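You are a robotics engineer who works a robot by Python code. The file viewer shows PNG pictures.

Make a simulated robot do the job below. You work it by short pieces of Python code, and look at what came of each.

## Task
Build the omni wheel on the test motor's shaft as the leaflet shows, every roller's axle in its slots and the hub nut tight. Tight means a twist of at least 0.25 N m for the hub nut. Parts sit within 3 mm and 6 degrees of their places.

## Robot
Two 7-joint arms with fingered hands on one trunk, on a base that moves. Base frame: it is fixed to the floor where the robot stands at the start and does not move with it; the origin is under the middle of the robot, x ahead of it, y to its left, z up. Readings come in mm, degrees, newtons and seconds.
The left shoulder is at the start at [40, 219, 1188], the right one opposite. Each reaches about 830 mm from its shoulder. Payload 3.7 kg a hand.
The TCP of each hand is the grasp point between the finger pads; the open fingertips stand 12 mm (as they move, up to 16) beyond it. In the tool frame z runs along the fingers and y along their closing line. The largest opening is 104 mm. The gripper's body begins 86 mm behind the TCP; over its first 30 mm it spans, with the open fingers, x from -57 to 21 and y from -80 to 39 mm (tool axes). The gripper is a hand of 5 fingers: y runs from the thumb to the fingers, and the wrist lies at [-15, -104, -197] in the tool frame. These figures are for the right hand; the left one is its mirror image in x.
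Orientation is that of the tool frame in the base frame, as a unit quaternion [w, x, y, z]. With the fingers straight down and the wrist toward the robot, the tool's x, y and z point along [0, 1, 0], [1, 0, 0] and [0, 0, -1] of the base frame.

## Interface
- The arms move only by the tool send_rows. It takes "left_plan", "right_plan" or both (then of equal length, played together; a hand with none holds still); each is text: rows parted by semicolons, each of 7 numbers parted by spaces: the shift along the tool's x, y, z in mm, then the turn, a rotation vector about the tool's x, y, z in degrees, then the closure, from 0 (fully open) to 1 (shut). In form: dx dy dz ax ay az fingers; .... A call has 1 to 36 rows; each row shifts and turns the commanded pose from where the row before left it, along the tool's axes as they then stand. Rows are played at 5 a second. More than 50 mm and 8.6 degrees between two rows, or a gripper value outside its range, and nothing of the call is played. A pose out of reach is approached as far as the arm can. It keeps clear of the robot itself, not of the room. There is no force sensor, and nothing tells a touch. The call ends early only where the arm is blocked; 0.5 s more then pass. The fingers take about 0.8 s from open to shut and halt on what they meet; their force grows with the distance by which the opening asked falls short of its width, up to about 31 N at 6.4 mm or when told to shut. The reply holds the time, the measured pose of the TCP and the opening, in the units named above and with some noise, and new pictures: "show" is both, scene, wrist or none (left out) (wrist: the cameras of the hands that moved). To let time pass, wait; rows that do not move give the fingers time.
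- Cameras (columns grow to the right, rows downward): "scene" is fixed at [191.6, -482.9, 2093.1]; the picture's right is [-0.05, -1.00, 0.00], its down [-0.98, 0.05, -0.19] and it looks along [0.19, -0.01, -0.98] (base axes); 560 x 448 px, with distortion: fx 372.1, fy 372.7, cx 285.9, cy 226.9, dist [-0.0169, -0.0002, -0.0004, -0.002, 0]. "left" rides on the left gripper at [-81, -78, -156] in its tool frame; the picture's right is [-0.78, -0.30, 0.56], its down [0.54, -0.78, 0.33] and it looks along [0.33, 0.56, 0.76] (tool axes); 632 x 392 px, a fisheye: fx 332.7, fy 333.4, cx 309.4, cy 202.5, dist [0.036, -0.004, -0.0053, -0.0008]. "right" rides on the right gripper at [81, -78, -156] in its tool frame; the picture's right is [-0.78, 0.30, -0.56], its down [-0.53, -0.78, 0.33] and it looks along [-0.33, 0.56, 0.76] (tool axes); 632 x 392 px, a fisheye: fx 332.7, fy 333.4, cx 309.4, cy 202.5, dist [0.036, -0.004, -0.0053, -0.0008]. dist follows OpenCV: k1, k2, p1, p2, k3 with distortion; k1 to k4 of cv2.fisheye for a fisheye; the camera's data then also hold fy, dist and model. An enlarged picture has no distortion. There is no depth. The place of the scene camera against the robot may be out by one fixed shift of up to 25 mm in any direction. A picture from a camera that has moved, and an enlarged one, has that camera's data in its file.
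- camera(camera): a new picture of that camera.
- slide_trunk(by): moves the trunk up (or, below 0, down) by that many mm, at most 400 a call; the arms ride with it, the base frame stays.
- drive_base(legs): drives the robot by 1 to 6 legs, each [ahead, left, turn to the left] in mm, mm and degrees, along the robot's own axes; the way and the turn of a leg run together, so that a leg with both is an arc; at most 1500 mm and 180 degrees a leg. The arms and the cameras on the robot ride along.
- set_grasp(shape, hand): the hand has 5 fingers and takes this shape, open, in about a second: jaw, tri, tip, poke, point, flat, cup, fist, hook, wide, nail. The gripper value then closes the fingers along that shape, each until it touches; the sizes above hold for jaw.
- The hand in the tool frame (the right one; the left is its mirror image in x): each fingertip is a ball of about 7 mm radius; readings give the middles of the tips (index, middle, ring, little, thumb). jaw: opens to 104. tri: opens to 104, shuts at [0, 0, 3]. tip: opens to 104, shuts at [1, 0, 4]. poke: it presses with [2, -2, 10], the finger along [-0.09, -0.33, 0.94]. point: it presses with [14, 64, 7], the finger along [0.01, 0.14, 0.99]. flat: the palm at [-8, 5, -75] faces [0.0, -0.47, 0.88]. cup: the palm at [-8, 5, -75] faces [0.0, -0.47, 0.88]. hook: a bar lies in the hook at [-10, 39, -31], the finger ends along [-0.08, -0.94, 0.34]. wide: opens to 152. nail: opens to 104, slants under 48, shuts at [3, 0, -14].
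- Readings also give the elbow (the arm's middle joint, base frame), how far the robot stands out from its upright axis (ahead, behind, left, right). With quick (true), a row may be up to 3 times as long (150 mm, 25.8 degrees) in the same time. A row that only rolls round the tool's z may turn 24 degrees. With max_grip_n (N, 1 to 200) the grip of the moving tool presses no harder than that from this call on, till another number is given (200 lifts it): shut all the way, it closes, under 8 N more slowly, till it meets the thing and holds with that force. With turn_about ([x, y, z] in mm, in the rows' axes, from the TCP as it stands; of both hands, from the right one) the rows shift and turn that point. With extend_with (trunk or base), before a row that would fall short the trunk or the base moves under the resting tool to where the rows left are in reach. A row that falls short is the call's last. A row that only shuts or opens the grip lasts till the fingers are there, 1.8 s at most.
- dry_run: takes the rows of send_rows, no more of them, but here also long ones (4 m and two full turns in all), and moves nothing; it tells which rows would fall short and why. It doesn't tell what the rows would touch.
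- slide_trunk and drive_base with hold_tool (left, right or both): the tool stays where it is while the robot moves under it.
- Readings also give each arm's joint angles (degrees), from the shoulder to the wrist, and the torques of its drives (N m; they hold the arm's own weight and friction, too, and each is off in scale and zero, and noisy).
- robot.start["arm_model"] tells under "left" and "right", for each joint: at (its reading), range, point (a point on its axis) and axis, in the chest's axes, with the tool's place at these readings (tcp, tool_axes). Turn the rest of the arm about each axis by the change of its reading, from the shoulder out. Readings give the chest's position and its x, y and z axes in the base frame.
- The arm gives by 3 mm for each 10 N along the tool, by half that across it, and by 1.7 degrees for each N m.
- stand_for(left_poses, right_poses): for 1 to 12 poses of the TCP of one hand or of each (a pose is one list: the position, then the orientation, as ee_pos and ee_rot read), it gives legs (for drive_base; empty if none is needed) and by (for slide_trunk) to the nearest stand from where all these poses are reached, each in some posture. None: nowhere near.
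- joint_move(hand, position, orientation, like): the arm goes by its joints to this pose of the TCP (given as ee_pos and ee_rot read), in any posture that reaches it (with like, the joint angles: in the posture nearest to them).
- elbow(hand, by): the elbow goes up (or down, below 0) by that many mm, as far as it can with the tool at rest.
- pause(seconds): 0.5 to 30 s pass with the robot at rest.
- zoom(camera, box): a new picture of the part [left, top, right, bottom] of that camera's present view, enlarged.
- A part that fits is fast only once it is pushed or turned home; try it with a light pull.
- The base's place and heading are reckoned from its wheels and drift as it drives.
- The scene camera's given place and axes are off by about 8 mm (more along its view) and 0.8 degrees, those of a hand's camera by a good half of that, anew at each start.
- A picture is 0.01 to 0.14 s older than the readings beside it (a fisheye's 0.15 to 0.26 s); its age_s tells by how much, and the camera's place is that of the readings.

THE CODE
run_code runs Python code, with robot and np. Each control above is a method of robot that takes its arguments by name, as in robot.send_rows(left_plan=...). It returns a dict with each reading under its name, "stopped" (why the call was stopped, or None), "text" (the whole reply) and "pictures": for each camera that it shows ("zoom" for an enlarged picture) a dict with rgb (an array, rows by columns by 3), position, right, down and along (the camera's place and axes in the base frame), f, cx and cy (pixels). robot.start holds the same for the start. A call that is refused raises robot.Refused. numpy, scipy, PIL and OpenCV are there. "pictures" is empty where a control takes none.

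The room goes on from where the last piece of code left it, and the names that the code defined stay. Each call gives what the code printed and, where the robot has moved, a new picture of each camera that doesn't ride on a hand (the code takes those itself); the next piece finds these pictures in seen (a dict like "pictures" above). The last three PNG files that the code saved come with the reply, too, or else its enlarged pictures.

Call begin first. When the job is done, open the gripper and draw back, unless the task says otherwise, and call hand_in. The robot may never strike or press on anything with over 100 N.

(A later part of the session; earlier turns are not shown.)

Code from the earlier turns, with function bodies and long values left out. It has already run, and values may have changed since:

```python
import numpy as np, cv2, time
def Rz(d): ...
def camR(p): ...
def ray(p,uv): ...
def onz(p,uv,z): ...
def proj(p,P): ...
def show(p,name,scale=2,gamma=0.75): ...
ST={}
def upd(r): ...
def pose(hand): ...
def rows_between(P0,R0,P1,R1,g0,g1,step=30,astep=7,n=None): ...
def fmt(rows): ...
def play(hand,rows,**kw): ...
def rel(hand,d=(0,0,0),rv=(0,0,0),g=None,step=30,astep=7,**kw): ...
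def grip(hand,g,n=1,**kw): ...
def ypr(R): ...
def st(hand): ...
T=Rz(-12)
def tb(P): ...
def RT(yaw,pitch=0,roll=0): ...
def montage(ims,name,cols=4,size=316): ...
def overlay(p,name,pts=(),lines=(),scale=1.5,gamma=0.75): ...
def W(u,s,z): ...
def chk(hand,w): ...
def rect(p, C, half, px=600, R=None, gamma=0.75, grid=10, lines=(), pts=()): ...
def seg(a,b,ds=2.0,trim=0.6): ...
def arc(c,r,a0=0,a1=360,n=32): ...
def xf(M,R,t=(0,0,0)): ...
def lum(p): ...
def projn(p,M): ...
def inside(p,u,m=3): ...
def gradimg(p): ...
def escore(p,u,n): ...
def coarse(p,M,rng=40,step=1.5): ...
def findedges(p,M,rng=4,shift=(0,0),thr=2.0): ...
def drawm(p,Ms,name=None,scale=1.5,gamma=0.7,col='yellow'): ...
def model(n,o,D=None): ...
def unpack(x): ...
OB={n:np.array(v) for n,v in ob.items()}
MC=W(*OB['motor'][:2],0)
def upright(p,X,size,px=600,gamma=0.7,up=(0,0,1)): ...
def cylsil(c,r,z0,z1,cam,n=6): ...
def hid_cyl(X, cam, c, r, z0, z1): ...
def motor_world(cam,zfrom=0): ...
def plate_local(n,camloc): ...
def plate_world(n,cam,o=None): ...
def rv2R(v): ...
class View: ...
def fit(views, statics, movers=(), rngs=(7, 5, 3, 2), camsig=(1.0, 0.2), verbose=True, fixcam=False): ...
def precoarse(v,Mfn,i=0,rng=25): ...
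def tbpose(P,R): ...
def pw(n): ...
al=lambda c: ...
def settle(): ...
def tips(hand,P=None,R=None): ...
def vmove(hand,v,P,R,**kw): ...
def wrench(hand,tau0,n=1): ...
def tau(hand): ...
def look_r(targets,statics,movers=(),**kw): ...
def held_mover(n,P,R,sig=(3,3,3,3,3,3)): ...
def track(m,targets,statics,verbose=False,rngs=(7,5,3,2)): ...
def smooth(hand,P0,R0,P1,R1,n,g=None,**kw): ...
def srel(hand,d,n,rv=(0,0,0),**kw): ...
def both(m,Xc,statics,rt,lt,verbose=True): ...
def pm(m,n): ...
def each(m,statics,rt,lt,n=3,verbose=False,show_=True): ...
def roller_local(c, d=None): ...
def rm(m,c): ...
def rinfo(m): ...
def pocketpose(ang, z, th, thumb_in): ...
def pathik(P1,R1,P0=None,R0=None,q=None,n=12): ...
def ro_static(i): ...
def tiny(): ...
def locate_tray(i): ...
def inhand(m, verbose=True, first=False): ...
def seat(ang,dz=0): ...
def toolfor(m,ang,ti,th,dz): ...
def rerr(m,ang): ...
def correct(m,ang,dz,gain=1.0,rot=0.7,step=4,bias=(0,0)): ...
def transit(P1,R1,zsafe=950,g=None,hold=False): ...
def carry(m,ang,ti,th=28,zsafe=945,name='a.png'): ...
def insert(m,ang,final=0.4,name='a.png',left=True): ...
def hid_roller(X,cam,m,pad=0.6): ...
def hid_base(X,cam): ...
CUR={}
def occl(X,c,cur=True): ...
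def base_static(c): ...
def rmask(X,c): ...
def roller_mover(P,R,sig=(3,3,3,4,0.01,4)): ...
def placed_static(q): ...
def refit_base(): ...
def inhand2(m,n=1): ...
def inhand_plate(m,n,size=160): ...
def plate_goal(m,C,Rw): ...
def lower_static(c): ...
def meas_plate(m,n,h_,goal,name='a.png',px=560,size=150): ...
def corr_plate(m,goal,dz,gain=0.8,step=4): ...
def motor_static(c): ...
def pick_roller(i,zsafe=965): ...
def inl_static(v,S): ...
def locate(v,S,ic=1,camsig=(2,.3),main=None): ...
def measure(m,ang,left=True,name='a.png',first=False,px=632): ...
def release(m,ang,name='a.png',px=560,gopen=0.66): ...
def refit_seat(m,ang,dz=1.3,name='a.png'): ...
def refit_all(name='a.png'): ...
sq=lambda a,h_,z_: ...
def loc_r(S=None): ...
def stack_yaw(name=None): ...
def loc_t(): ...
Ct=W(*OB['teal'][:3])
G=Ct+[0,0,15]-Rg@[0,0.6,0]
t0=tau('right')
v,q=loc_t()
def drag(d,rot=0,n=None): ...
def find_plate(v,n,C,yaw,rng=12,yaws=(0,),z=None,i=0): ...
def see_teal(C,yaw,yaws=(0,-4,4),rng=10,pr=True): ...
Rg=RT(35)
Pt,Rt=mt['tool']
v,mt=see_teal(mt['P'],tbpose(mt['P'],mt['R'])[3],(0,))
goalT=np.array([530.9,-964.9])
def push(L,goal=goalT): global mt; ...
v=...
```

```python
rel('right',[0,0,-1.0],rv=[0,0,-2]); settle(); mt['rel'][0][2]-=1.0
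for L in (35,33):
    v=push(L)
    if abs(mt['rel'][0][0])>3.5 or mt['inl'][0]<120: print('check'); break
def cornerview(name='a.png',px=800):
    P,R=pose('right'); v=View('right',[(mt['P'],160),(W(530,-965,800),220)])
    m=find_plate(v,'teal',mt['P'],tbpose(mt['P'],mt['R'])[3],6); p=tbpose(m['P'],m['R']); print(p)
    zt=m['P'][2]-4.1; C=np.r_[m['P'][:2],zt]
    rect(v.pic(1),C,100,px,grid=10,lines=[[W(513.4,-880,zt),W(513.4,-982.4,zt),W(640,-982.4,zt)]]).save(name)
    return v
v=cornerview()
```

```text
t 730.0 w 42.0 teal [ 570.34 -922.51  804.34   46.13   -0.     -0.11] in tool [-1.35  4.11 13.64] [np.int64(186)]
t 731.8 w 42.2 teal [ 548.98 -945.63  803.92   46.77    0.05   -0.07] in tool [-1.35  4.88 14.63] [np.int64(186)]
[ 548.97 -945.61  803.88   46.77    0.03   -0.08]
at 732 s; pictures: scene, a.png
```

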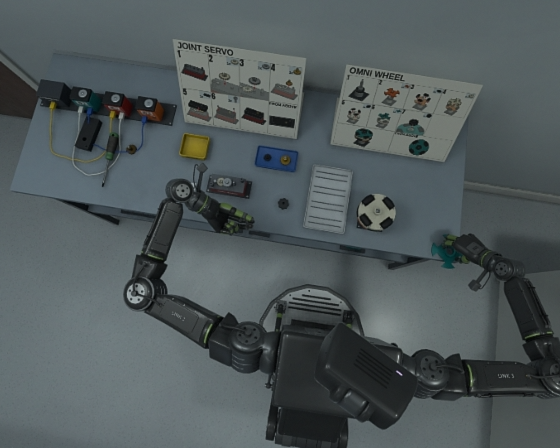

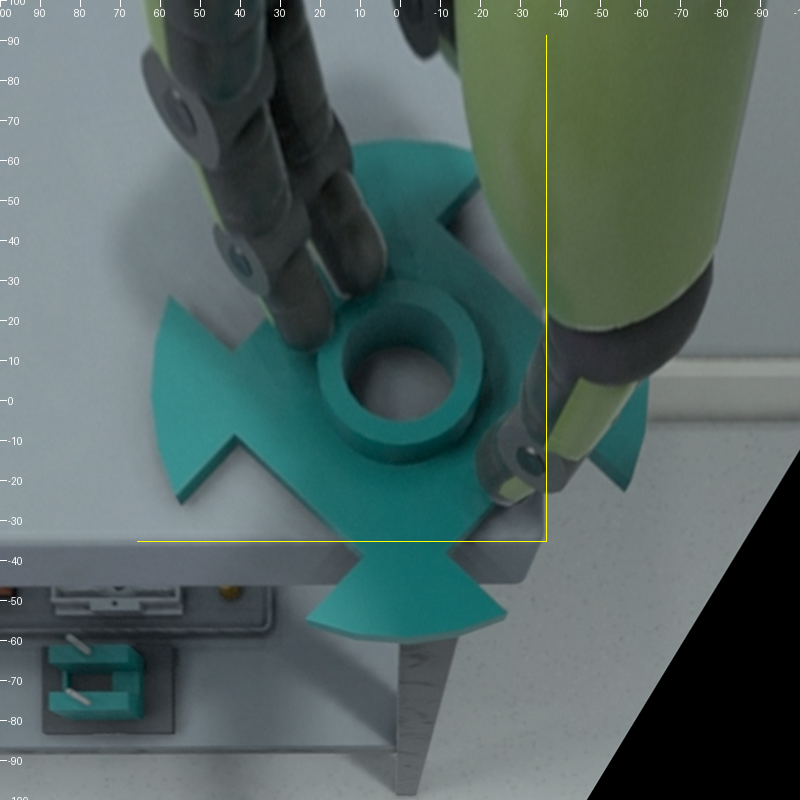

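```python
v=push(16); v=push(12)
p=tbpose(mt['P'],mt['R'])
if np.linalg.norm(goalT-p[:2])>1.2 and (p[0]-goalT[0])+(p[1]-goalT[1])>1.2: v=push(3)
srel('right',T@[1.4,1.5,0.5],1); srel('right',[0,0,35],5); settle()
v=cornerview()
```

```text
t 733.3 w 42.3 teal [ 536.44 -958.9   805.     47.23   -0.14   -0.05] in tool [-1.53  4.61 13.59] [np.int64(186)]
t 734.8 w 42.3 teal [ 531.05 -964.1   804.17   46.92   -0.11   -0.05] in tool [-1.71  4.71 14.11] [np.int64(178)]
[ 531.59 -963.11  803.23   46.94   -0.13    0.12]
at 737 s; pictures: scene, a.png
```

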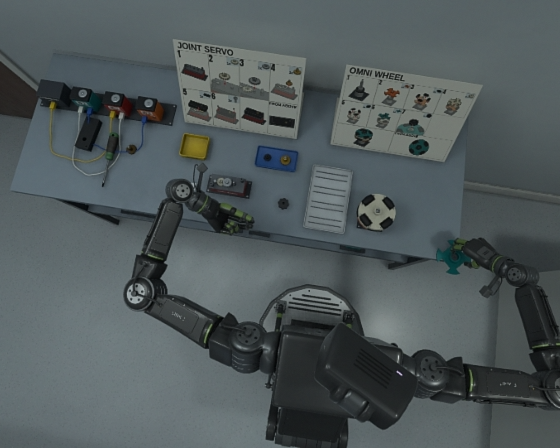

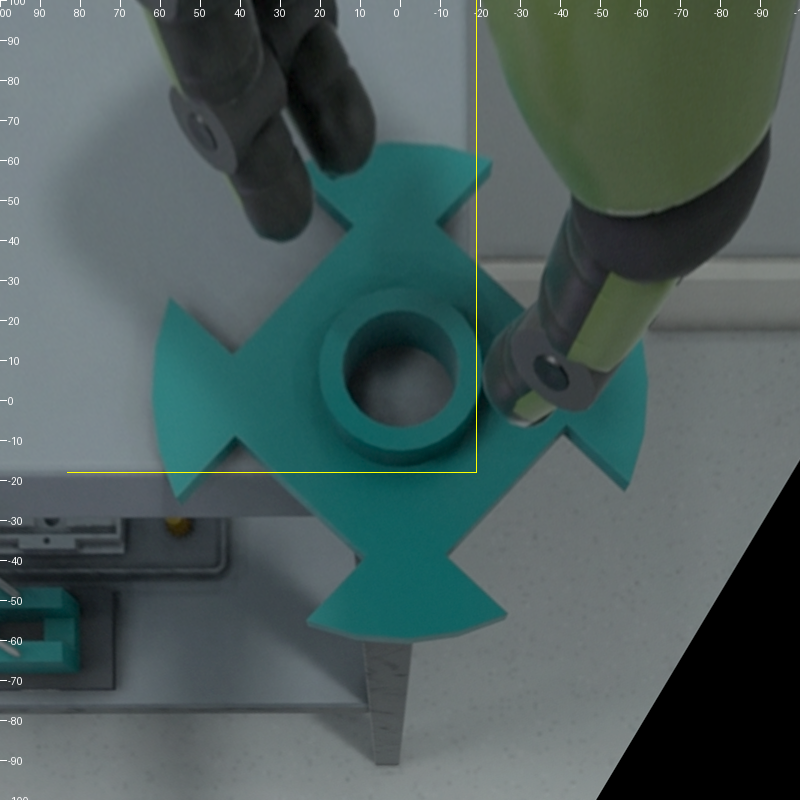

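```python
Ct=W(531.6,-963.3,803.4); yawT=46.94; Rg=RT(yawT+90-12,-0.7)
transit(Ct+[0,0,35]+Rg@[4,0,0],Rg,zsafe=860,g=0.22); st('right')
v,mt=see_teal(Ct,yawT,(0,))
def goalT_(dz): 
    p=tbpose(mt['P'],mt['R']); R=RT(p[3]+90-12,-0.7); return mt['P']+[0,0,dz]+R@[4.3,0.3,0],R
vmove('right',v,*goalT_(16),step=6); settle(); t0=tau('right'); v,mt=see_teal(mt['P'],yawT,(0,),rng=5)
vmove('right',v,*goalT_(7),step=3); settle(); print(wrench('right',t0)); v,mt=see_teal(mt['P'],yawT,(0,),rng=5)
print(ST['right_fingertips']); Pt,Rt=v.tool()
overlay(v.pic(0),'a.png',tips('right',Pt,Rt),scale=1.3)
```

```text
right P [  317.1 -1054.9   839. ] ypr [125.16  -1.12   0.13] w 80.1 q [76, 64, -85, 71, 116, -104, -128] t 743.2
t 743.2 w 80.1 teal [ 531.34 -962.63  804.14   46.93   -0.02    0.17] in tool [-4.   -1.05 33.69] [np.int64(200)]
t 744.8 w 80.1 teal [ 532.75 -963.1   806.02   46.93   -0.13   -0.03] in tool [-4.39 -0.66 15.45] [np.int64(185)]
[-0.14 -0.11 -0.21]
t 746.1 w 80.1 teal [ 531.82 -963.11  804.82   47.1    -0.03    0.13] in tool [-4.32  0.18  7.59] [np.int64(178)]
[[9.0, 47.2, 4.1], [-8.3, 46.6, 3.8], [-25.2, -7.5, -55.2], [-36.6, -8.0, -61.7], [-1.8, -47.8, 3.6]]
at 746 s; pictures: scene, a.png
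```

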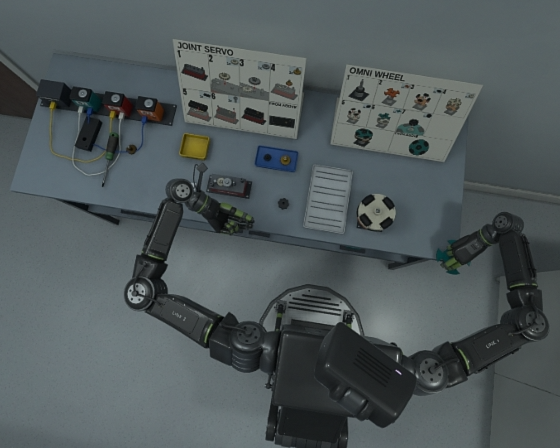

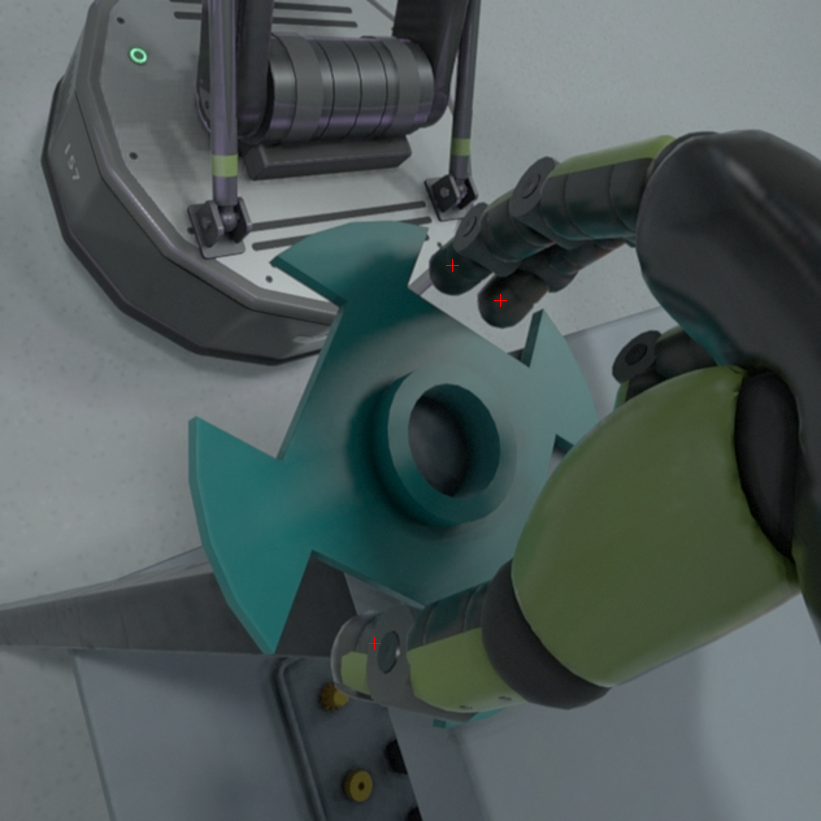

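```python
def goalT_(dz): 
    p=tbpose(mt['P'],mt['R']); R=RT(p[3]+90-12,-0.7); return mt['P']+[0,0,dz]+R@[3.6,0.0,0],R
vmove('right',v,*goalT_(1.9),step=2); settle(); print(wrench('right',t0)); v,mt=see_teal(mt['P'],yawT,(0,),rng=5)
if abs(mt['rel'][0][2]-1.9)>0.5:
    rel('right',[0,0,1.9-mt['rel'][0][2]]); settle(); v,mt=see_teal(mt['P'],yawT,(0,),rng=5)
ok=abs(mt['rel'][0][2]-1.9)<0.8 and abs(tbpose(mt['P'],mt['R'])[4:]).max()<1
if ok:
    play('right',[[0]*6+[g] for g in (0.26,0.29,0.32,0.35,0.4,0.5)],max_grip_n=6); grip('right',1.0); settle(); print(ST['right_fingertips'])
    v=inhand_plate(mt,'teal')
    rel('right',[0,0,3],step=1); settle()
    for i in range(5):
        v=inhand_plate(mt,'teal'); upd(robot.pause(seconds=2))
    v=inhand_plate(mt,'teal')
vl=View('left',[(Ct,160)])
montage([drawm(v.pic(0),[pm(mt,'teal')],None,1),show(upright(vl.pic(0),Ct,150,632),None,1)],'a.png',2,600)
```

```text
[-0.17 -0.03 -0.12]
t 747.5 w 80.1 teal [ 532.46 -962.6   804.66   47.     -0.03    0.13] in tool [-4.22 -0.93  1.15] [np.int64(181)]
t 748.6 w 80.1 teal [ 531.31 -962.    804.88   47.01    0.04    0.18] in tool [-3.44 -0.29  2.28] [np.int64(175)]
[[8.6, 40.3, 4.0], [-8.0, 41.0, 4.0], [-24.9, -4.8, -66.0], [-36.6, -4.8, -70.5], [-0.2, -40.6, 2.8]]
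t 751.4 w 68.1 in hand [-3.39 -0.59  2.23] pose [ 531.48 -962.21  804.84   46.96   -0.1     0.14] [np.int64(166)]
t 752.6 w 68.0 in hand [-3.31 -0.62  2.52] pose [ 531.25 -963.62  805.09   46.72    1.7     0.04] [np.int64(167)]
t 754.6 w 68.0 in hand [-3.28 -0.65  2.44] pose [ 531.2  -963.57  805.07   46.73    1.63    0.05] [np.int64(172)]
t 756.6 w 69.9 in hand [-3.49 -0.74  2.47] pose [ 531.39 -963.49  805.04   46.78   -1.69   -0.06] [np.int64(175)]
t 758.6 w 69.9 in hand [-3.51 -0.73  2.47] pose [ 531.4  -963.47  805.03   46.74   -1.85   -0.13] [np.int64(170)]
t 760.6 w 69.9 in hand [-3.52 -0.72  2.46] pose [ 531.39 -963.46  805.04   46.74   -1.87   -0.11] [np.int64(173)]
t 762.6 w 69.6 in hand [-3.57 -0.58  2.68] pose [ 531.32 -963.32  804.82   46.74   -0.51   -0.28] [np.int64(172)]
at 763 s; pictures: scene, a.png
```

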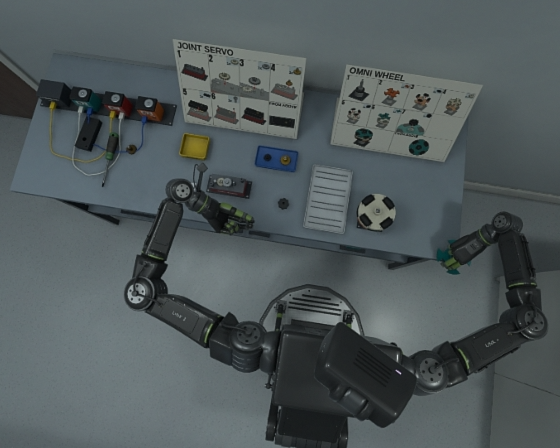

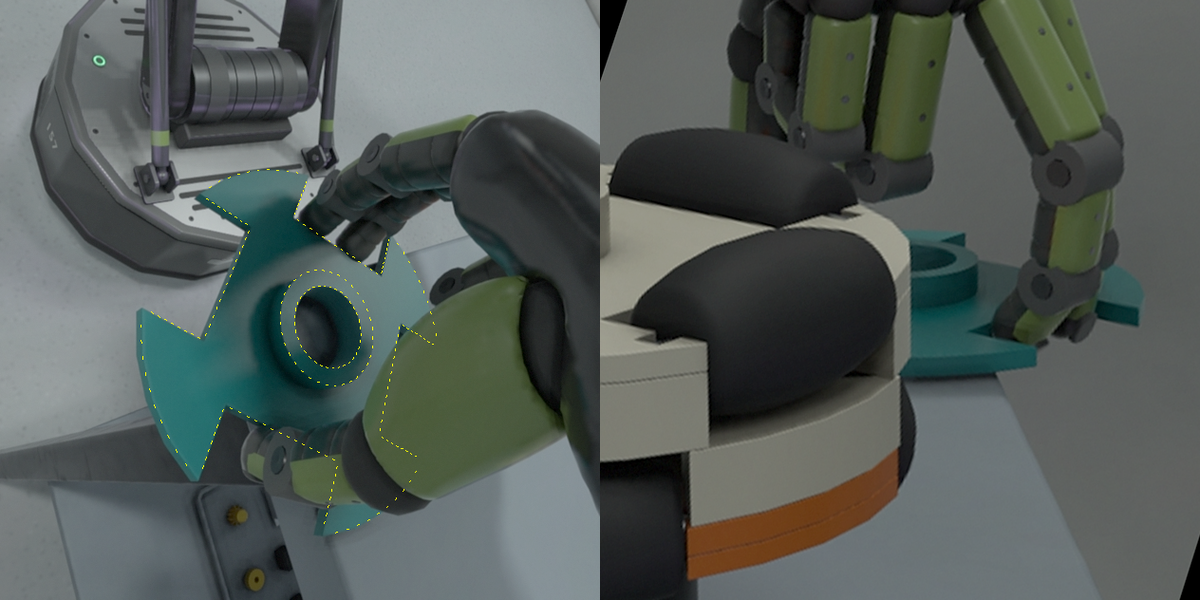

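```python
srel('right',[0,0,14],3); chk('right',64)
srel('right',T@[70,110,4],9); chk('right',64); settle(); v=inhand_plate(mt,'teal')
assert abs(mt['rel'][0][2]-2.5)<1.2
mm=dict(mt); Pt,Rt=v.tool(); mm['rel']=(mt['rel'][0],RT(yawT+90-12,-0.7).T@T@Rz(46.75))
goalTe=np.array([623.0,-660.8,900.75,45.7,0,0])
Pq,Rq=plate_goal(mm,W(623,-660.8,936),T@Rz(45.7)); transit(Pq,Rq,zsafe=945,hold=64); st('right')
v=inhand_plate(mt,'teal')
vl=View('left',[(MC+[0,0,915],150)]); show(upright(vl.pic(0),MC+[0,0,915],140,700),'a.png',1)
```

```text
t 766.3 w 69.0 in hand [-3.65 -0.62  2.43] pose [ 600.91 -852.17  825.37   47.47    0.02   -0.08] [np.int64(175)]
right P [ 469.9 -776.8  939.5] ypr [123.83  -0.58  -0.06] w 69.0 q [87, 27, -82, 66, 122, -98, -92] t 772.7
t 772.7 w 69.0 in hand [-3.64 -0.53  2.71] pose [ 622.99 -659.45  936.15   46.45    0.69   -0.29] [np.int64(171)]
at 773 s; pictures: scene, a.png
```

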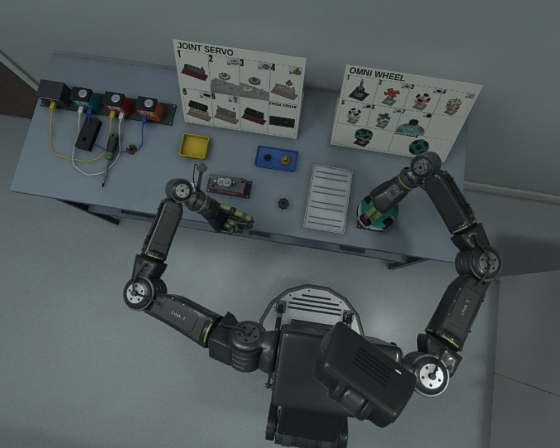

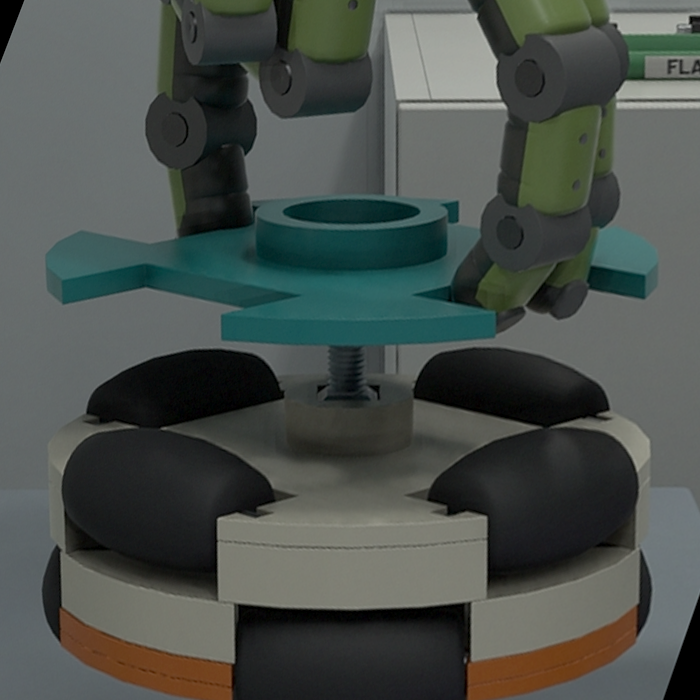

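```python
def meas_teal(name='a.png',px=560):
    m=mt; P,R=pose('right'); m['P']=P+R@m['rel'][0]; m['R']=R@m['rel'][1]; m['h']=4; CUR['p']=m; o=W(*OB['cream'][:3])
    vr=View('right',[(m['P']-[0,0,10],160),(MC+[0,0,830],170)]); vl=View('left',[((m['P']+o)/2,150),(MC+[0,0,820],140)])
    S=[lower_static]; qb=locate(vl,S,0)
    fit([vr],[],[m],verbose=False,fixcam=True,rngs=(10,7,5,3,2)); Pt,Rt=vr.tool(); m['rel']=(Rt.T@(m['P']-Pt),Rt.T@m['R'])
    ml=dict(m); p=vl.pic(0); M=xf(m['fn'](m['R'].T@(vl.pos()-m['P'])),m['R'],m['P']); sh,sc=coarse(p,M,15,1.0); dd=np.linalg.norm(m['P']-vl.pos())
    ml['P']=vl.pos()+ray(p,proj(p,m['P'])+sh)[0]*dd
    fit([vl],[],[ml],verbose=False,fixcam=True,rngs=(5,4,3,2)); print(' left q %.2f'%qb,tbpose(ml['P'],ml['R'])-goalTe,ml['inl'])
    vr.x[:3]+=camR(vr.full).T@(ml['P']-m['P'])*0.8; Pt,Rt=vr.tool(); m['P']=Pt+Rt@m['rel'][0]; m['R']=Rt@m['rel'][1]
    fit([vr,vl],S,[m],verbose=True,camsig=(2,.2),rngs=(6,4,3,2)); Pt,Rt=vr.tool(); m['rel']=(Rt.T@(m['P']-Pt),Rt.T@m['R']); m['tool']=(Pt,Rt)
    print(' both ',tbpose(m['P'],m['R'])-goalTe,'in hand',m['rel'][0],'w',ST['right_width'],'t',ST['time_s'],'tcp z',Pt[2].round(1))
    if name: montage([drawm(vr.pic(0),[pm(m,'teal'),lower_static(vr.pos())],None,1),drawm(upright(vl.pic(0),(m['P']+o)/2,140,px),[pm(m,'teal'),lower_static(vl.pos())],None,1)],name,2,px)
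    CUR['p']=None
rel('right',T@[0,-1,-13],step=4); settle(); t0=tau('right'); meas_teal()
```

```text
left q 0.71 [-1.57 -0.33 21.86 -0.59 -0.5  -0.22] [np.int64(188)]
 view right dx [ 0.81 -0.9  -0.29  0.03  0.03  0.03]  [-1: 110/154] [0: 321/411]
 view left dx [-2.38 -0.21 -5.06 -0.02 -0.15 -0.27]  [-1: 379/534] [0: 185/214]
 both  [-1.49  0.02 21.85 -0.32 -0.55 -0.15] in hand [-3.43 -0.67  2.42] w 68.9 t 774.5 tcp z 925.0
at 774 s; pictures: scene, a.png
```

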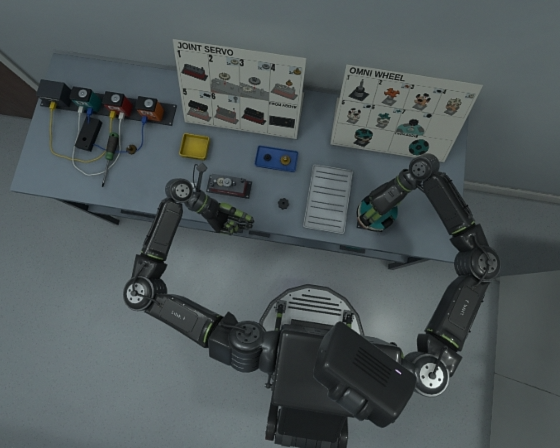

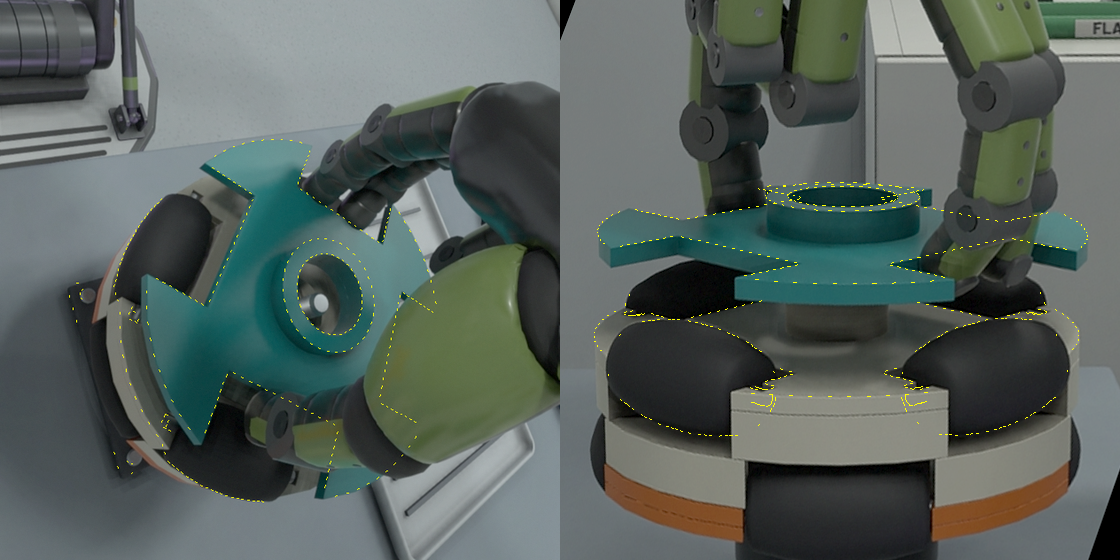

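```python
for i in range(4):
    e=tbpose(mt['P'],mt['R'])-goalTe
    if i>0 and np.hypot(e[0],e[1])<0.35 and abs(e[3])<0.7: break
    rel('right',T@[-0.85*e[0],-0.85*e[1],17.4-e[2]],rv=[0,0,-0.7*e[3] if abs(e[3])>0.5 else 0],step=2); settle(); print('F',wrench('right',t0)); meas_teal('a.png')
```

```text
F [0.04 0.3  0.43]
 left q 0.74 [ 0.49  0.24 16.82 -0.61 -0.48 -0.23] [np.int64(214)]
 view right dx [ 0.16  0.1   0.2  -0.03  0.13 -0.07]  [-1: 103/152] [0: 329/417]
 view left dx [-2.74 -0.35 -5.64 -0.01 -0.16 -0.24]  [-1: 374/515] [0: 215/242]
 both  [ 0.54  0.33 16.82 -0.3  -0.53 -0.21] in hand [-3.46 -0.69  2.39] w 68.9 t 775.9 tcp z 920.0
F [ 0.29 -0.62  0.79]
 left q 0.75 [-0.27 -0.14 17.61 -0.24 -0.28 -0.28] [np.int64(216)]
 view right dx [-0.07 -0.09  1.2   0.02  0.05  0.02]  [-1: 107/150] [0: 326/414]
 view left dx [-2.62 -0.2  -5.62  0.   -0.16 -0.24]  [-1: 374/515] [0: 216/243]
 both  [-0.22  0.01 17.63  0.02 -0.33 -0.26] in hand [-3.53 -0.59  2.42] w 69.0 t 776.8 tcp z 920.8
at 777 s; pictures: scene, a.png
```

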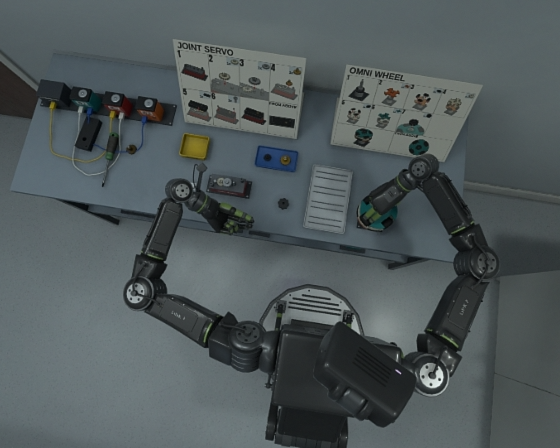

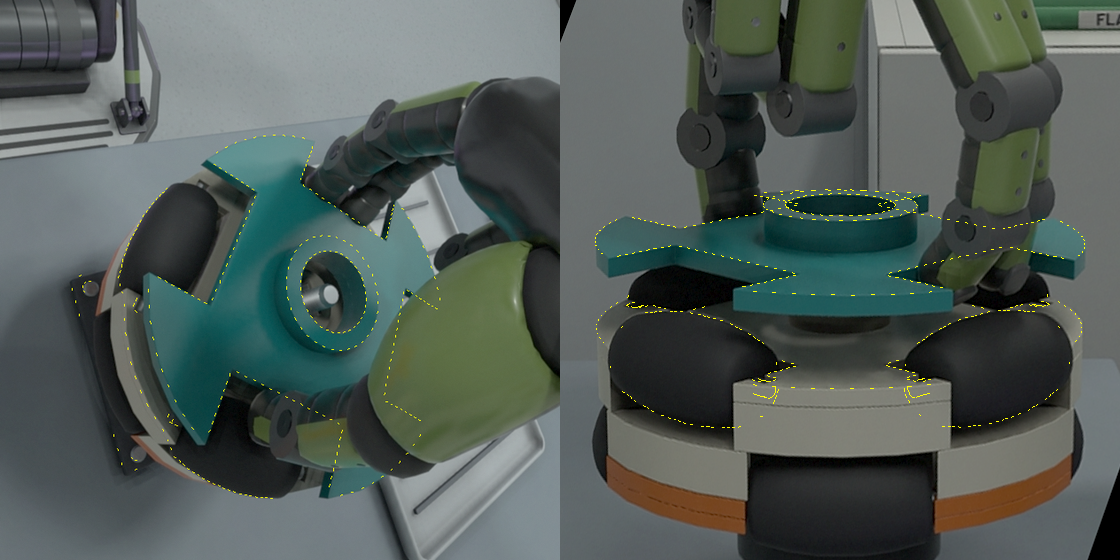

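```python
play('right',[[0]*6+[g] for g in (0.345,0.27,0.255)]); upd(robot.pause(seconds=1)); print(ST['right_width'])
vl=View('left',[(MC+[0,0,900],150)]); a=show(upright(vl.pic(0),MC+[0,0,900],140,632),None,1)
srel('right',[0,0,30],4); settle()
vr=View('right',[(MC+[0,0,900],160)]); montage([show(vr.pic(0),None,1),a],'a.png',2,632)
```

```text
78.9
at 781 s; pictures: scene, a.png
```

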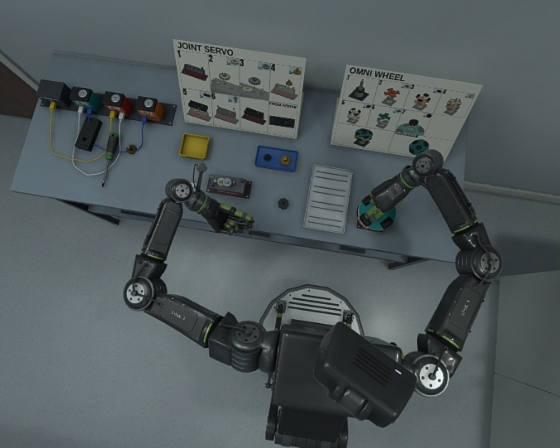

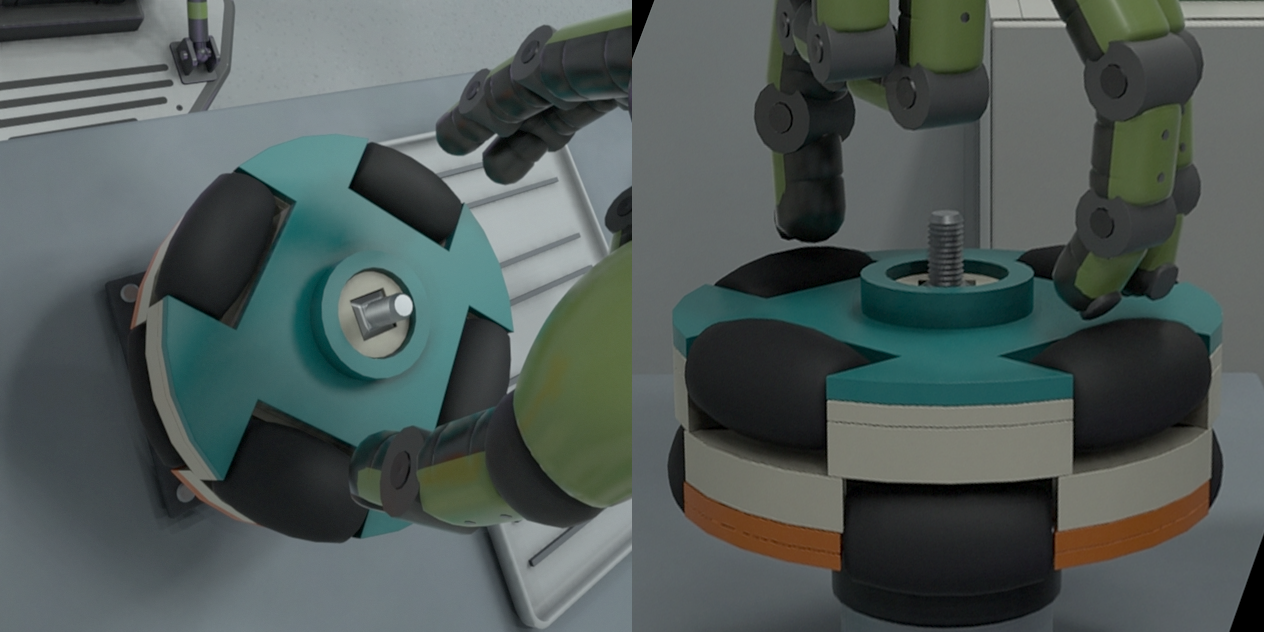

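```python
transit(W(690,-745,1010),RT(-5,10,0),zsafe=985,g=0.45)
o=W(623,-660.8,900.75); vr=View('right',[(o,150),(MC+[0,0,810],170)]); vl=View('left',[(o,150),(MC+[0,0,820],150)])
OB['teal']=np.array([623,-660.8,900.75,45.7])
def teal_static(c):
    M=plate_world('teal',c); X=M[:,:3]; h_=occl(X,c,False)|hid_cyl(X,c,MC,4.3,860,922.6)
    if CUR.get('nut') is not None: h_|=hid_cyl(X,c,CUR['nut'],20.5,CUR['nut'][2]-14,CUR['nut'][2])
    return M[~h_]
print(locate(vl,[motor_static],1),locate(vr,[teal_static,motor_static],0,camsig=(1.5,.15)))
m=held_mover('teal',o,T@Rz(45.7)); m['mask']=lambda X,c:~(occl(X,c,False)|hid_cyl(X,c,MC,4.3,860,922.6))
fit([vr,vl],[motor_static],[m],camsig=(2,.3)); print(tbpose(m['P'],m['R'])); OB['teal']=tbpose(m['P'],m['R'])[:4]
a=rect(vr.pic(0),o,70,560)
Nn=W(622,-350,813.4)
transit(W(640,-440,950),RT(78),zsafe=985); st('right')
vr=View('right',[(Nn,90)]); montage([a,rect(vr.pic(0),Nn,45,560)],'a.png',2,560)
```

```text
0.8702702702702703 0.9631147540983607
 view right dx [-0.09 -0.58 -0.07  0.09 -0.07  0.29]  [-1: 24/24] [0: 454/460]
 view left dx [-1.84  4.04 -4.91  0.42 -0.19 -0.3 ]  [-1: 151/185] [0: 269/282]
[ 622.47 -660.88  902.14   45.55   -0.31    0.2 ]
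right P [ 534.7 -563.4  952.5] ypr [77.94  0.11 -0.01] w 57.4 q [90, 7, -84, 66, 106, -63, -34] t 794.1
at 794 s; pictures: scene, a.png
```

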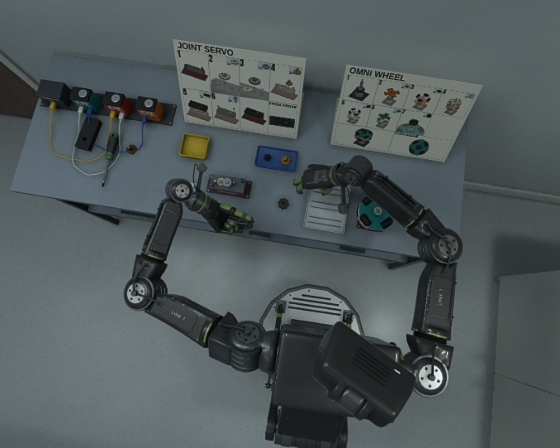

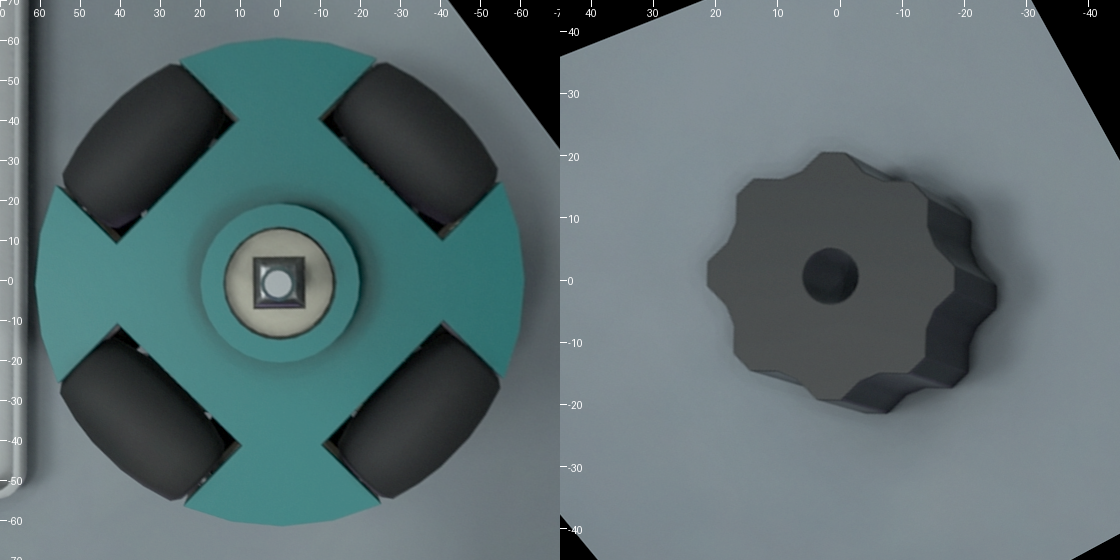

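```python
OB['teal']=np.array([623,-660.8,900.75,45.55])
DN=dict(r0=20.0,a0=5.7,r1=17.7,a1=16.9,rh=4.45,h=14.0)
def nut_local(c,d=None,bottom=True):
    d=d or DN; pol=lambda r,a,z=0:[r*np.cos(np.radians(a)),r*np.sin(np.radians(a)),z]
    Q=[pol(d['r0'],-d['a0']),pol(d['r0'],d['a0']),pol(d['r1'],d['a1']),pol(d['r1'],45-d['a1']),pol(d['r0'],45-d['a0'])]
    one=np.vstack([seg(Q[i],Q[i+1],3,0.4) for i in range(4)]); M=np.vstack([xf(one,Rz(45*i)) for i in range(8)])
    out=[M,arc([0,0,0],d['rh'],n=20)]
    if bottom:
        B=M.copy(); B[:,2]-=d['h']; n=np.c_[B[:,4],-B[:,3]]; cd=c[:2]-B[:,:2]; cd/=np.linalg.norm(cd,axis=1,keepdims=True)
        out.append(B[((n*cd).sum(1)>0.3)&((B[:,:2]*cd).sum(1)>7)])
    return np.vstack(out)
def nut_mover(P,R,sig=(3,3,3,4,4,5)): return dict(fn=nut_local,P=np.array(P,float),R=np.array(R),sig=np.array(sig,float))
def nm(m,c): return xf(m['fn'](m['R'].T@(c-m['P'])),m['R'],m['P'])
mn=nut_mover(W(622.6,-348.8,813.4),T@Rz(-0.7),sig=(3,3,1,.3,.3,4)); keys=list(DN); nk=len(keys)
for it in range(4):
    fit([vr],[],[mn],fixcam=True,verbose=False,rngs=(5,3,2)); p=vr.pic(0); M=nm(mn,vr.pos()); U,N,ok=findedges(p,M,3,thr=1.0); cl=mn['R'].T@(vr.pos()-mn['P'])
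    def f(x):
        M2=xf(nut_local(cl,dict(zip(keys,x))),mn['R'],mn['P']); return ((proj(p,M2[:,:3])-U)*N).sum(1)[ok] if len(M2)==len(M) else np.zeros(ok.sum())
    x=np.array([DN[k_] for k_ in keys]); e=f(x); J=np.array([(f(x+1e-4*np.eye(nk)[a])-e)/1e-4 for a in range(nk)]).T; w=1/(1+e**2)
    x-=np.linalg.solve(J.T@(J*w[:,None])+np.diag([1e4,1,1,1,1,1]),J.T@(w*e)); DN=dict(zip(keys,x)); print(x,np.median(np.abs(e)),tbpose(mn['P'],mn['R']),mn['inl'])
a=drawm(vr.pic(0),[nm(mn,vr.pos())],None,1)
yn=tbpose(mn['P'],mn['R'])[3]; Rg=RT(yn+90-12); Pt,Rt=vr.tool()
smooth('right',Pt,Rt,mn['P']+[0,0,28]-Rg@[0,1.5,0],Rg,10); settle(); st('right')
def see_nut(m,pr=True,rng=5,size=80):
    v=View('right',[(m['P'],size)]); p=v.pic(0); sh,sc=coarse(p,nm(m,v.pos()),rng*p['f']/np.linalg.norm(m['P']-v.pos()),1.5); m['P']=onz(p,proj(p,m['P'])+sh,m['P'][2])
    fit([v],[],[m],fixcam=True,verbose=False,rngs=(7,5,3,2)); Pt,Rt=v.tool(); m['rel']=(Rt.T@(m['P']-Pt),Rt.T@m['R']); m['tool']=(Pt,Rt)
    if pr: print('t',ST['time_s'],'w',ST['right_width'],'nut',tbpose(m['P'],m['R']),'in tool',m['rel'][0],m['inl'])
    return v
v=see_nut(mn); montage([a,drawm(v.pic(0),[nm(mn,v.pos())],None,1)],'a.png',2,560)
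```

```text
[20.    5.66 17.62 16.94  4.52 14.08] 0.48050937931537163 [ 623.02 -347.55  811.82   -1.13   -0.02   -0.15] [np.int64(141)]
[20.01  5.61 17.6  16.9   4.53 14.11] 0.33356254128780993 [ 623.   -347.58  811.86   -1.15   -0.09   -0.1 ] [np.int64(142)]
[20.01  5.58 17.59 16.86  4.52 14.13] 0.280920845959875 [ 622.98 -347.63  811.95   -1.14   -0.14   -0.05] [np.int64(143)]
[20.02  5.59 17.58 16.7   4.52 14.15] 0.2523680718083257 [ 622.97 -347.64  811.97   -1.13   -0.17   -0.01] [np.int64(142)]
right P [ 536.2 -471.4  840.9] ypr [77.03 -0.09  0.24] w 57.4 q [79, -9, -89, 51, 100, -53, -36] t 796.9
t 796.9 w 57.4 nut [ 622.85 -347.89  812.83   -1.11   -0.12   -0.02] in tool [-0.21 -0.43 26.9 ] [np.int64(136)]
at 797 s; pictures: scene, a.png
```

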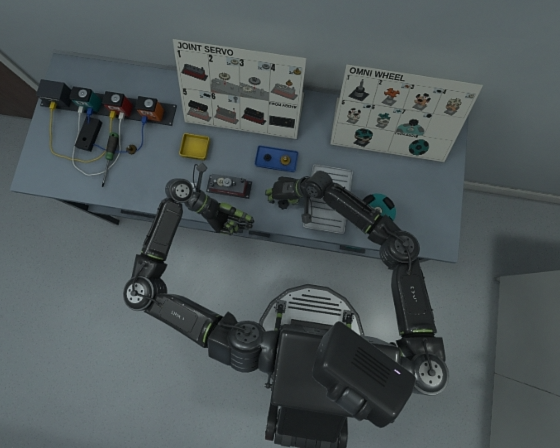

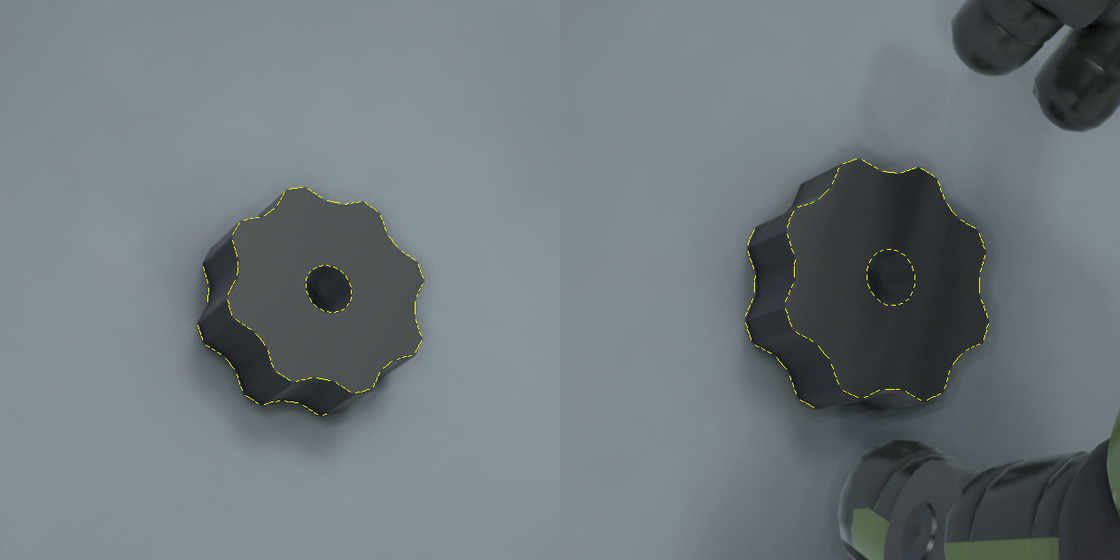

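```python
def gN(dz): return mn['P']+[0,0,dz]-Rg@[0,1.5,0]
vmove('right',v,gN(4),Rg,step=6); settle(); t0=tau('right'); v=see_nut(mn)
vmove('right',v,gN(-1.0),Rg,step=2); settle(); print(wrench('right',t0)); v=see_nut(mn)
if mn['rel'][0][2]>-0.6 and wrench('right',t0)[2]<1.5:
    rel('right',[0,0,-1.1-mn['rel'][0][2]]); settle(); print(wrench('right',t0)); v=see_nut(mn)
play('right',[[0]*6+[g] for g in (0.52,0.58,0.63,0.68,0.8,1.0)],max_grip_n=7); settle(); print(ST['right_fingertips'])
mn['sig']=np.array([3,3,3,4,4,5.])
rel('right',[0,0,6],step=2); settle(); mn['P']=mn['P']+[0,0,5.5]; v=see_nut(mn)
P0,R0=pose('right'); Pa=np.r_[P0[:2],960]; Pb=W(623,-660.8,960); Pc=W(623,-660.8,925); R1=RT(125)
rows=rows_between(P0,R0,Pa,R0,1,1,n=1)+rows_between(Pa,R0,Pb,R1,1,1,n=3)+rows_between(Pb,R1,Pc,R1,1,1,n=1)+[[0,0,0,0,0,10,1]]*26
print(robot.dry_run(right_plan=fmt(rows))['text'])
drawm(v.pic(0),[nm(mn,v.pos())],'a.png',0.8)
```

```text
t 798.5 w 57.4 nut [ 622.14 -348.11  813.4    -1.02   -0.11    0.1 ] in tool [-1.14  1.61  4.33] [np.int64(134)]
[-0.42 -0.52  1.74]
t 800.6 w 56.8 nut [ 622.   -347.85  812.94   -1.05   -0.14    0.16] in tool [ 0.49  1.98 -1.41] [np.int64(128)]
[[9.0, 25.2, 3.7], [-8.6, 24.0, 2.8], [-24.7, -5.2, -66.3], [-37.2, -5.6, -69.8], [0.8, -22.9, 2.9]]
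t 804.3 w 34.4 nut [ 622.51 -349.65  817.68   -0.98    0.46    1.15] in tool [ 0.62  1.07 -1.17] [np.int64(125)]
every row is in reach
right fingertips at the last pose, as now bent (base frame): [[460.0, -799.0, 921.0], [448.0, -785.0, 922.0], [457.0, -753.0, 991.0], [449.0, -744.0, 995.0], [488.0, -758.0, 922.0]]
at 804 s; pictures: scene, a.png
```

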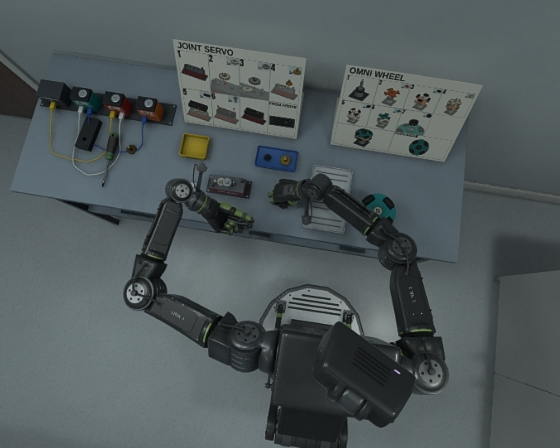

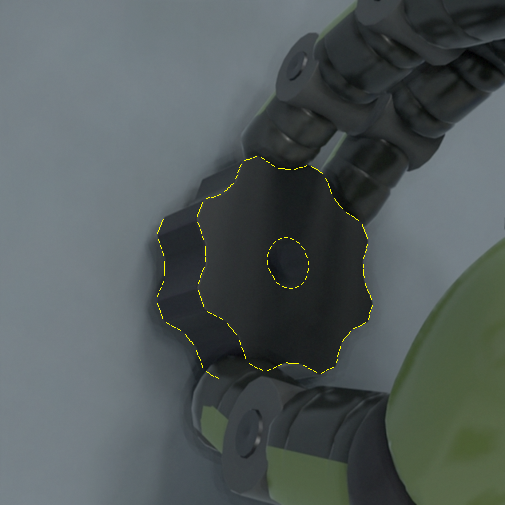

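```python
R1=RT(115); transit(W(623,-660.8,941)-R1@mn['rel'][0],R1,zsafe=950,hold=29); st('right')
SC=W(622.9,-660.85,0)
def wheel_static(c):
    M=[teal_static(c),motor_static(c)]
    Ms=cylsil(SC,4,910,921,c,8)
    if CUR.get('nut') is not None: Ms=Ms[~hid_cyl(Ms[:,:3],c,CUR['nut'],20.5,CUR['nut'][2]-14.3,CUR['nut'][2])]
    return np.vstack(M+[Ms])
def meas_nut(held=True,name='a.png',px=560,pr=True,left=True):
    m=mn; P,R=pose('right')
    if held: m['P']=P+R@m['rel'][0]; m['R']=R@m['rel'][1]
    CUR['nut']=m['P']; o=W(*OB['teal'][:3])
    vr=View('right',[(m['P']-[0,0,7],80),(o,160)]); qa=locate(vr,[teal_static,motor_static],1,camsig=(1.5,.12)); Pt,Rt=vr.tool()
    if held: m['P']=Pt+Rt@m['rel'][0]; m['R']=Rt@m['rel'][1]
    p=vr.pic(0); sh,sc=coarse(p,nm(m,vr.pos()),18,1.5); m['P']=onz(p,proj(p,m['P'])+sh,m['P'][2]); m['sig']=np.array([3,3,3,4,4,8.])
    fit([vr],[],[m],fixcam=True,verbose=False,rngs=(9,6,4,2)); g=np.r_[tb(SC),0,0,0]; s='t %s w %s q %.2f nut %s %d'%(ST['time_s'],ST['right_width'],qa,tbpose(m['P'],m['R'])-g,m['inl'][0]); ims=[]
    if left:
        vl=View('left',[(m['P']-[0,0,10],70),(o,150)]); qb=locate(vl,[teal_static,motor_static],1)
        m2=dict(m); fit([vr,vl],[],[m2],fixcam=True,verbose=False,rngs=(6,4,3,2)); s+=' | q %.2f %s %s'%(qb,tbpose(m2['P'],m2['R'])-g,[int(a) for a in m2['inl']])
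        if qb>0.5 and m2['inl'][0]>0.8*m['inl'][0]: m.update(m2)
        ims=[drawm(upright(vl.pic(0),m['P']-[0,0,12],70,px),[nm(m,vl.pos()),wheel_static(vl.pos())],None,1,0.55)]
    m['rel']=(Rt.T@(m['P']-Pt),Rt.T@m['R']); m['tool']=(Pt,Rt)
    if pr: print(s,'in tool',m['rel'][0])
    if name: montage([drawm(vr.pic(0),[nm(m,vr.pos()),teal_static(vr.pos())],None,1,0.55)]+ims,name,1+len(ims),px)
    return vr
vr=meas_nut()
```

```text
right P [ 474.4 -776.6  940.1] ypr [114.96   0.22   0.05] w 34.1 q [84, 29, -76, 69, 118, -94, -83] t 812.6
t 812.6 w 34.1 q 0.73 nut [ -0.49   0.91 940.1   36.66   0.6   -0.14] 222 | q 0.79 [ -0.64   0.44 940.58  36.56  -0.11   0.14] [237, 169] in tool [ 1.49  0.87 -1.47]
at 813 s; pictures: scene, a.png
```

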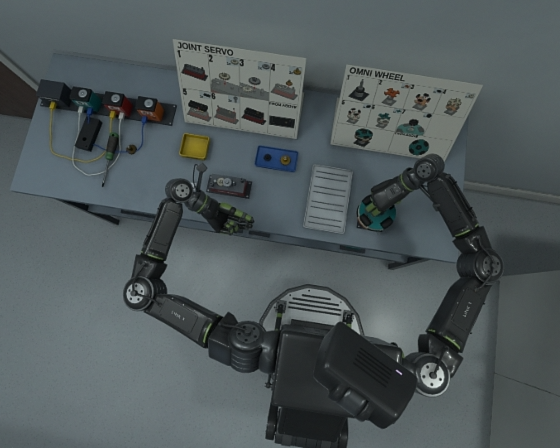

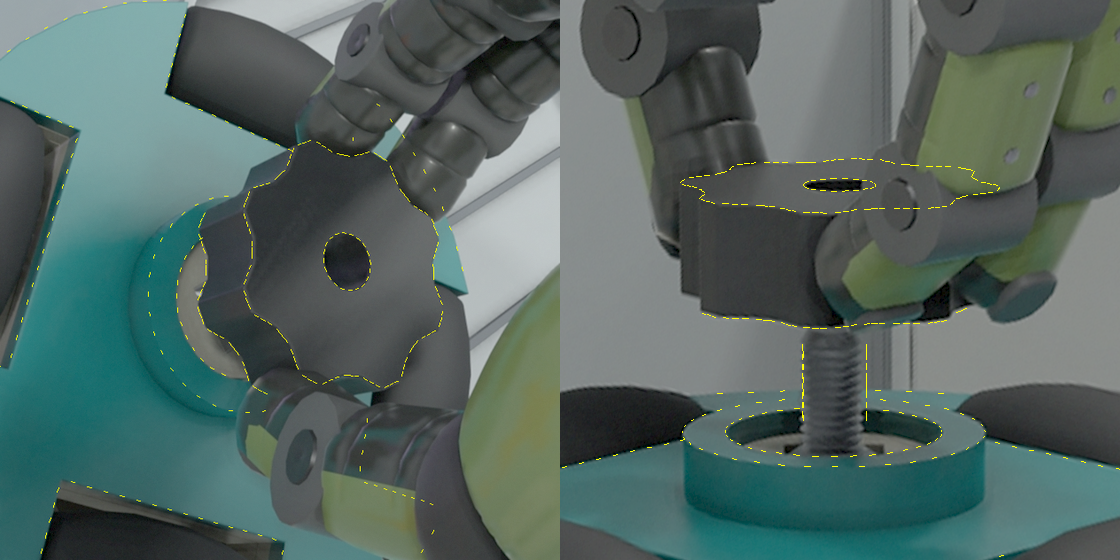

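```python
def nut_err(): return tb(mn['P'])[:2]-tb(SC)[:2]
e=nut_err(); rel('right',T@[-e[0],-e[1],-2.5]); settle(); t0=tau('right'); vr=meas_nut(name=None)
for i in range(12):
    e=nut_err(); rel('right',T@[-0.6*e[0],-0.6*e[1],-1.6]); settle(); F=wrench('right',t0); print('F',F); vr=meas_nut(name='a.png')
    if F[2]>2.5 or mn['rel'][0][2]<-2.8: break
```

```text
t 813.7 w 33.9 q 0.75 nut [  0.04   0.97 936.95  37.02   0.18  -0.29] 256 | q 0.78 [ -0.09   0.34 937.8   37.1    0.5   -0.4 ] [248, 169] in tool [ 1.21  1.07 -1.36]
F [-0.15  0.46  0.16]
t 814.9 w 33.9 q 0.68 nut [  0.63   0.41 935.53  37.05   0.26  -0.27] 261 | q 0.76 [  0.57  -0.06 936.19  37.23   0.62  -0.17] [250, 163] in tool [ 1.15  0.99 -1.48]
F [-0.19  0.66  0.18]
t 816.0 w 33.9 q 0.69 nut [  0.32  -0.01 933.79  37.64   0.52  -0.2 ] 212 | q 0.77 [  0.18  -0.35 934.1   37.38  -0.41  -0.14] [240, 155] in tool [ 1.13  1.05 -1.56]
F [-0.06  0.88 -0.15]
t 816.9 w 33.8 q 0.69 nut [ -0.13   0.68 932.21  37.29  -0.27  -0.28] 258 | q 0.78 [ -0.23   0.15 932.94  37.33   0.12  -0.35] [244, 160] in tool [ 1.13  1.08 -1.44]
F [-0.41  0.37 -0.17]
t 817.9 w 33.8 q 0.69 nut [  0.76   0.58 930.94  39.15   0.41  -0.33] 253 | q 0.77 [  0.7    0.11 931.58  39.24   0.9   -0.25] [238, 156] in tool [ 0.46  1.08 -1.49]
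F [1.   1.6  0.11]
t 818.9 w 33.8 q 0.74 nut [  0.12   0.45 929.02  38.15  -0.43  -0.09] 247 | q 0.77 [  0.05   0.09 929.52  38.13  -0.29  -0.24] [249, 149] in tool [ 0.72  1.06 -1.53]
F [ 1.96  2.42 -0.66]
t 820.1 w 34.1 q 0.74 nut [  0.43   0.76 927.26  38.14  -0.47  -0.  ] 252 | q 0.70 [  0.37   0.42 927.74  38.06  -0.29  -0.15] [249, 165] in tool [ 0.4   1.2  -1.37]
F [2.62 1.67 2.51]
t 821.0 w 34.2 q 0.73 nut [  0.42   0.81 927.21  38.1   -0.52   0.  ] 258 | q 0.74 [  0.35   0.39 927.79  38.06  -0.26  -0.07] [243, 164] in tool [ 0.34  0.99 -1.71]
at 821 s; pictures: scene, a.png
```

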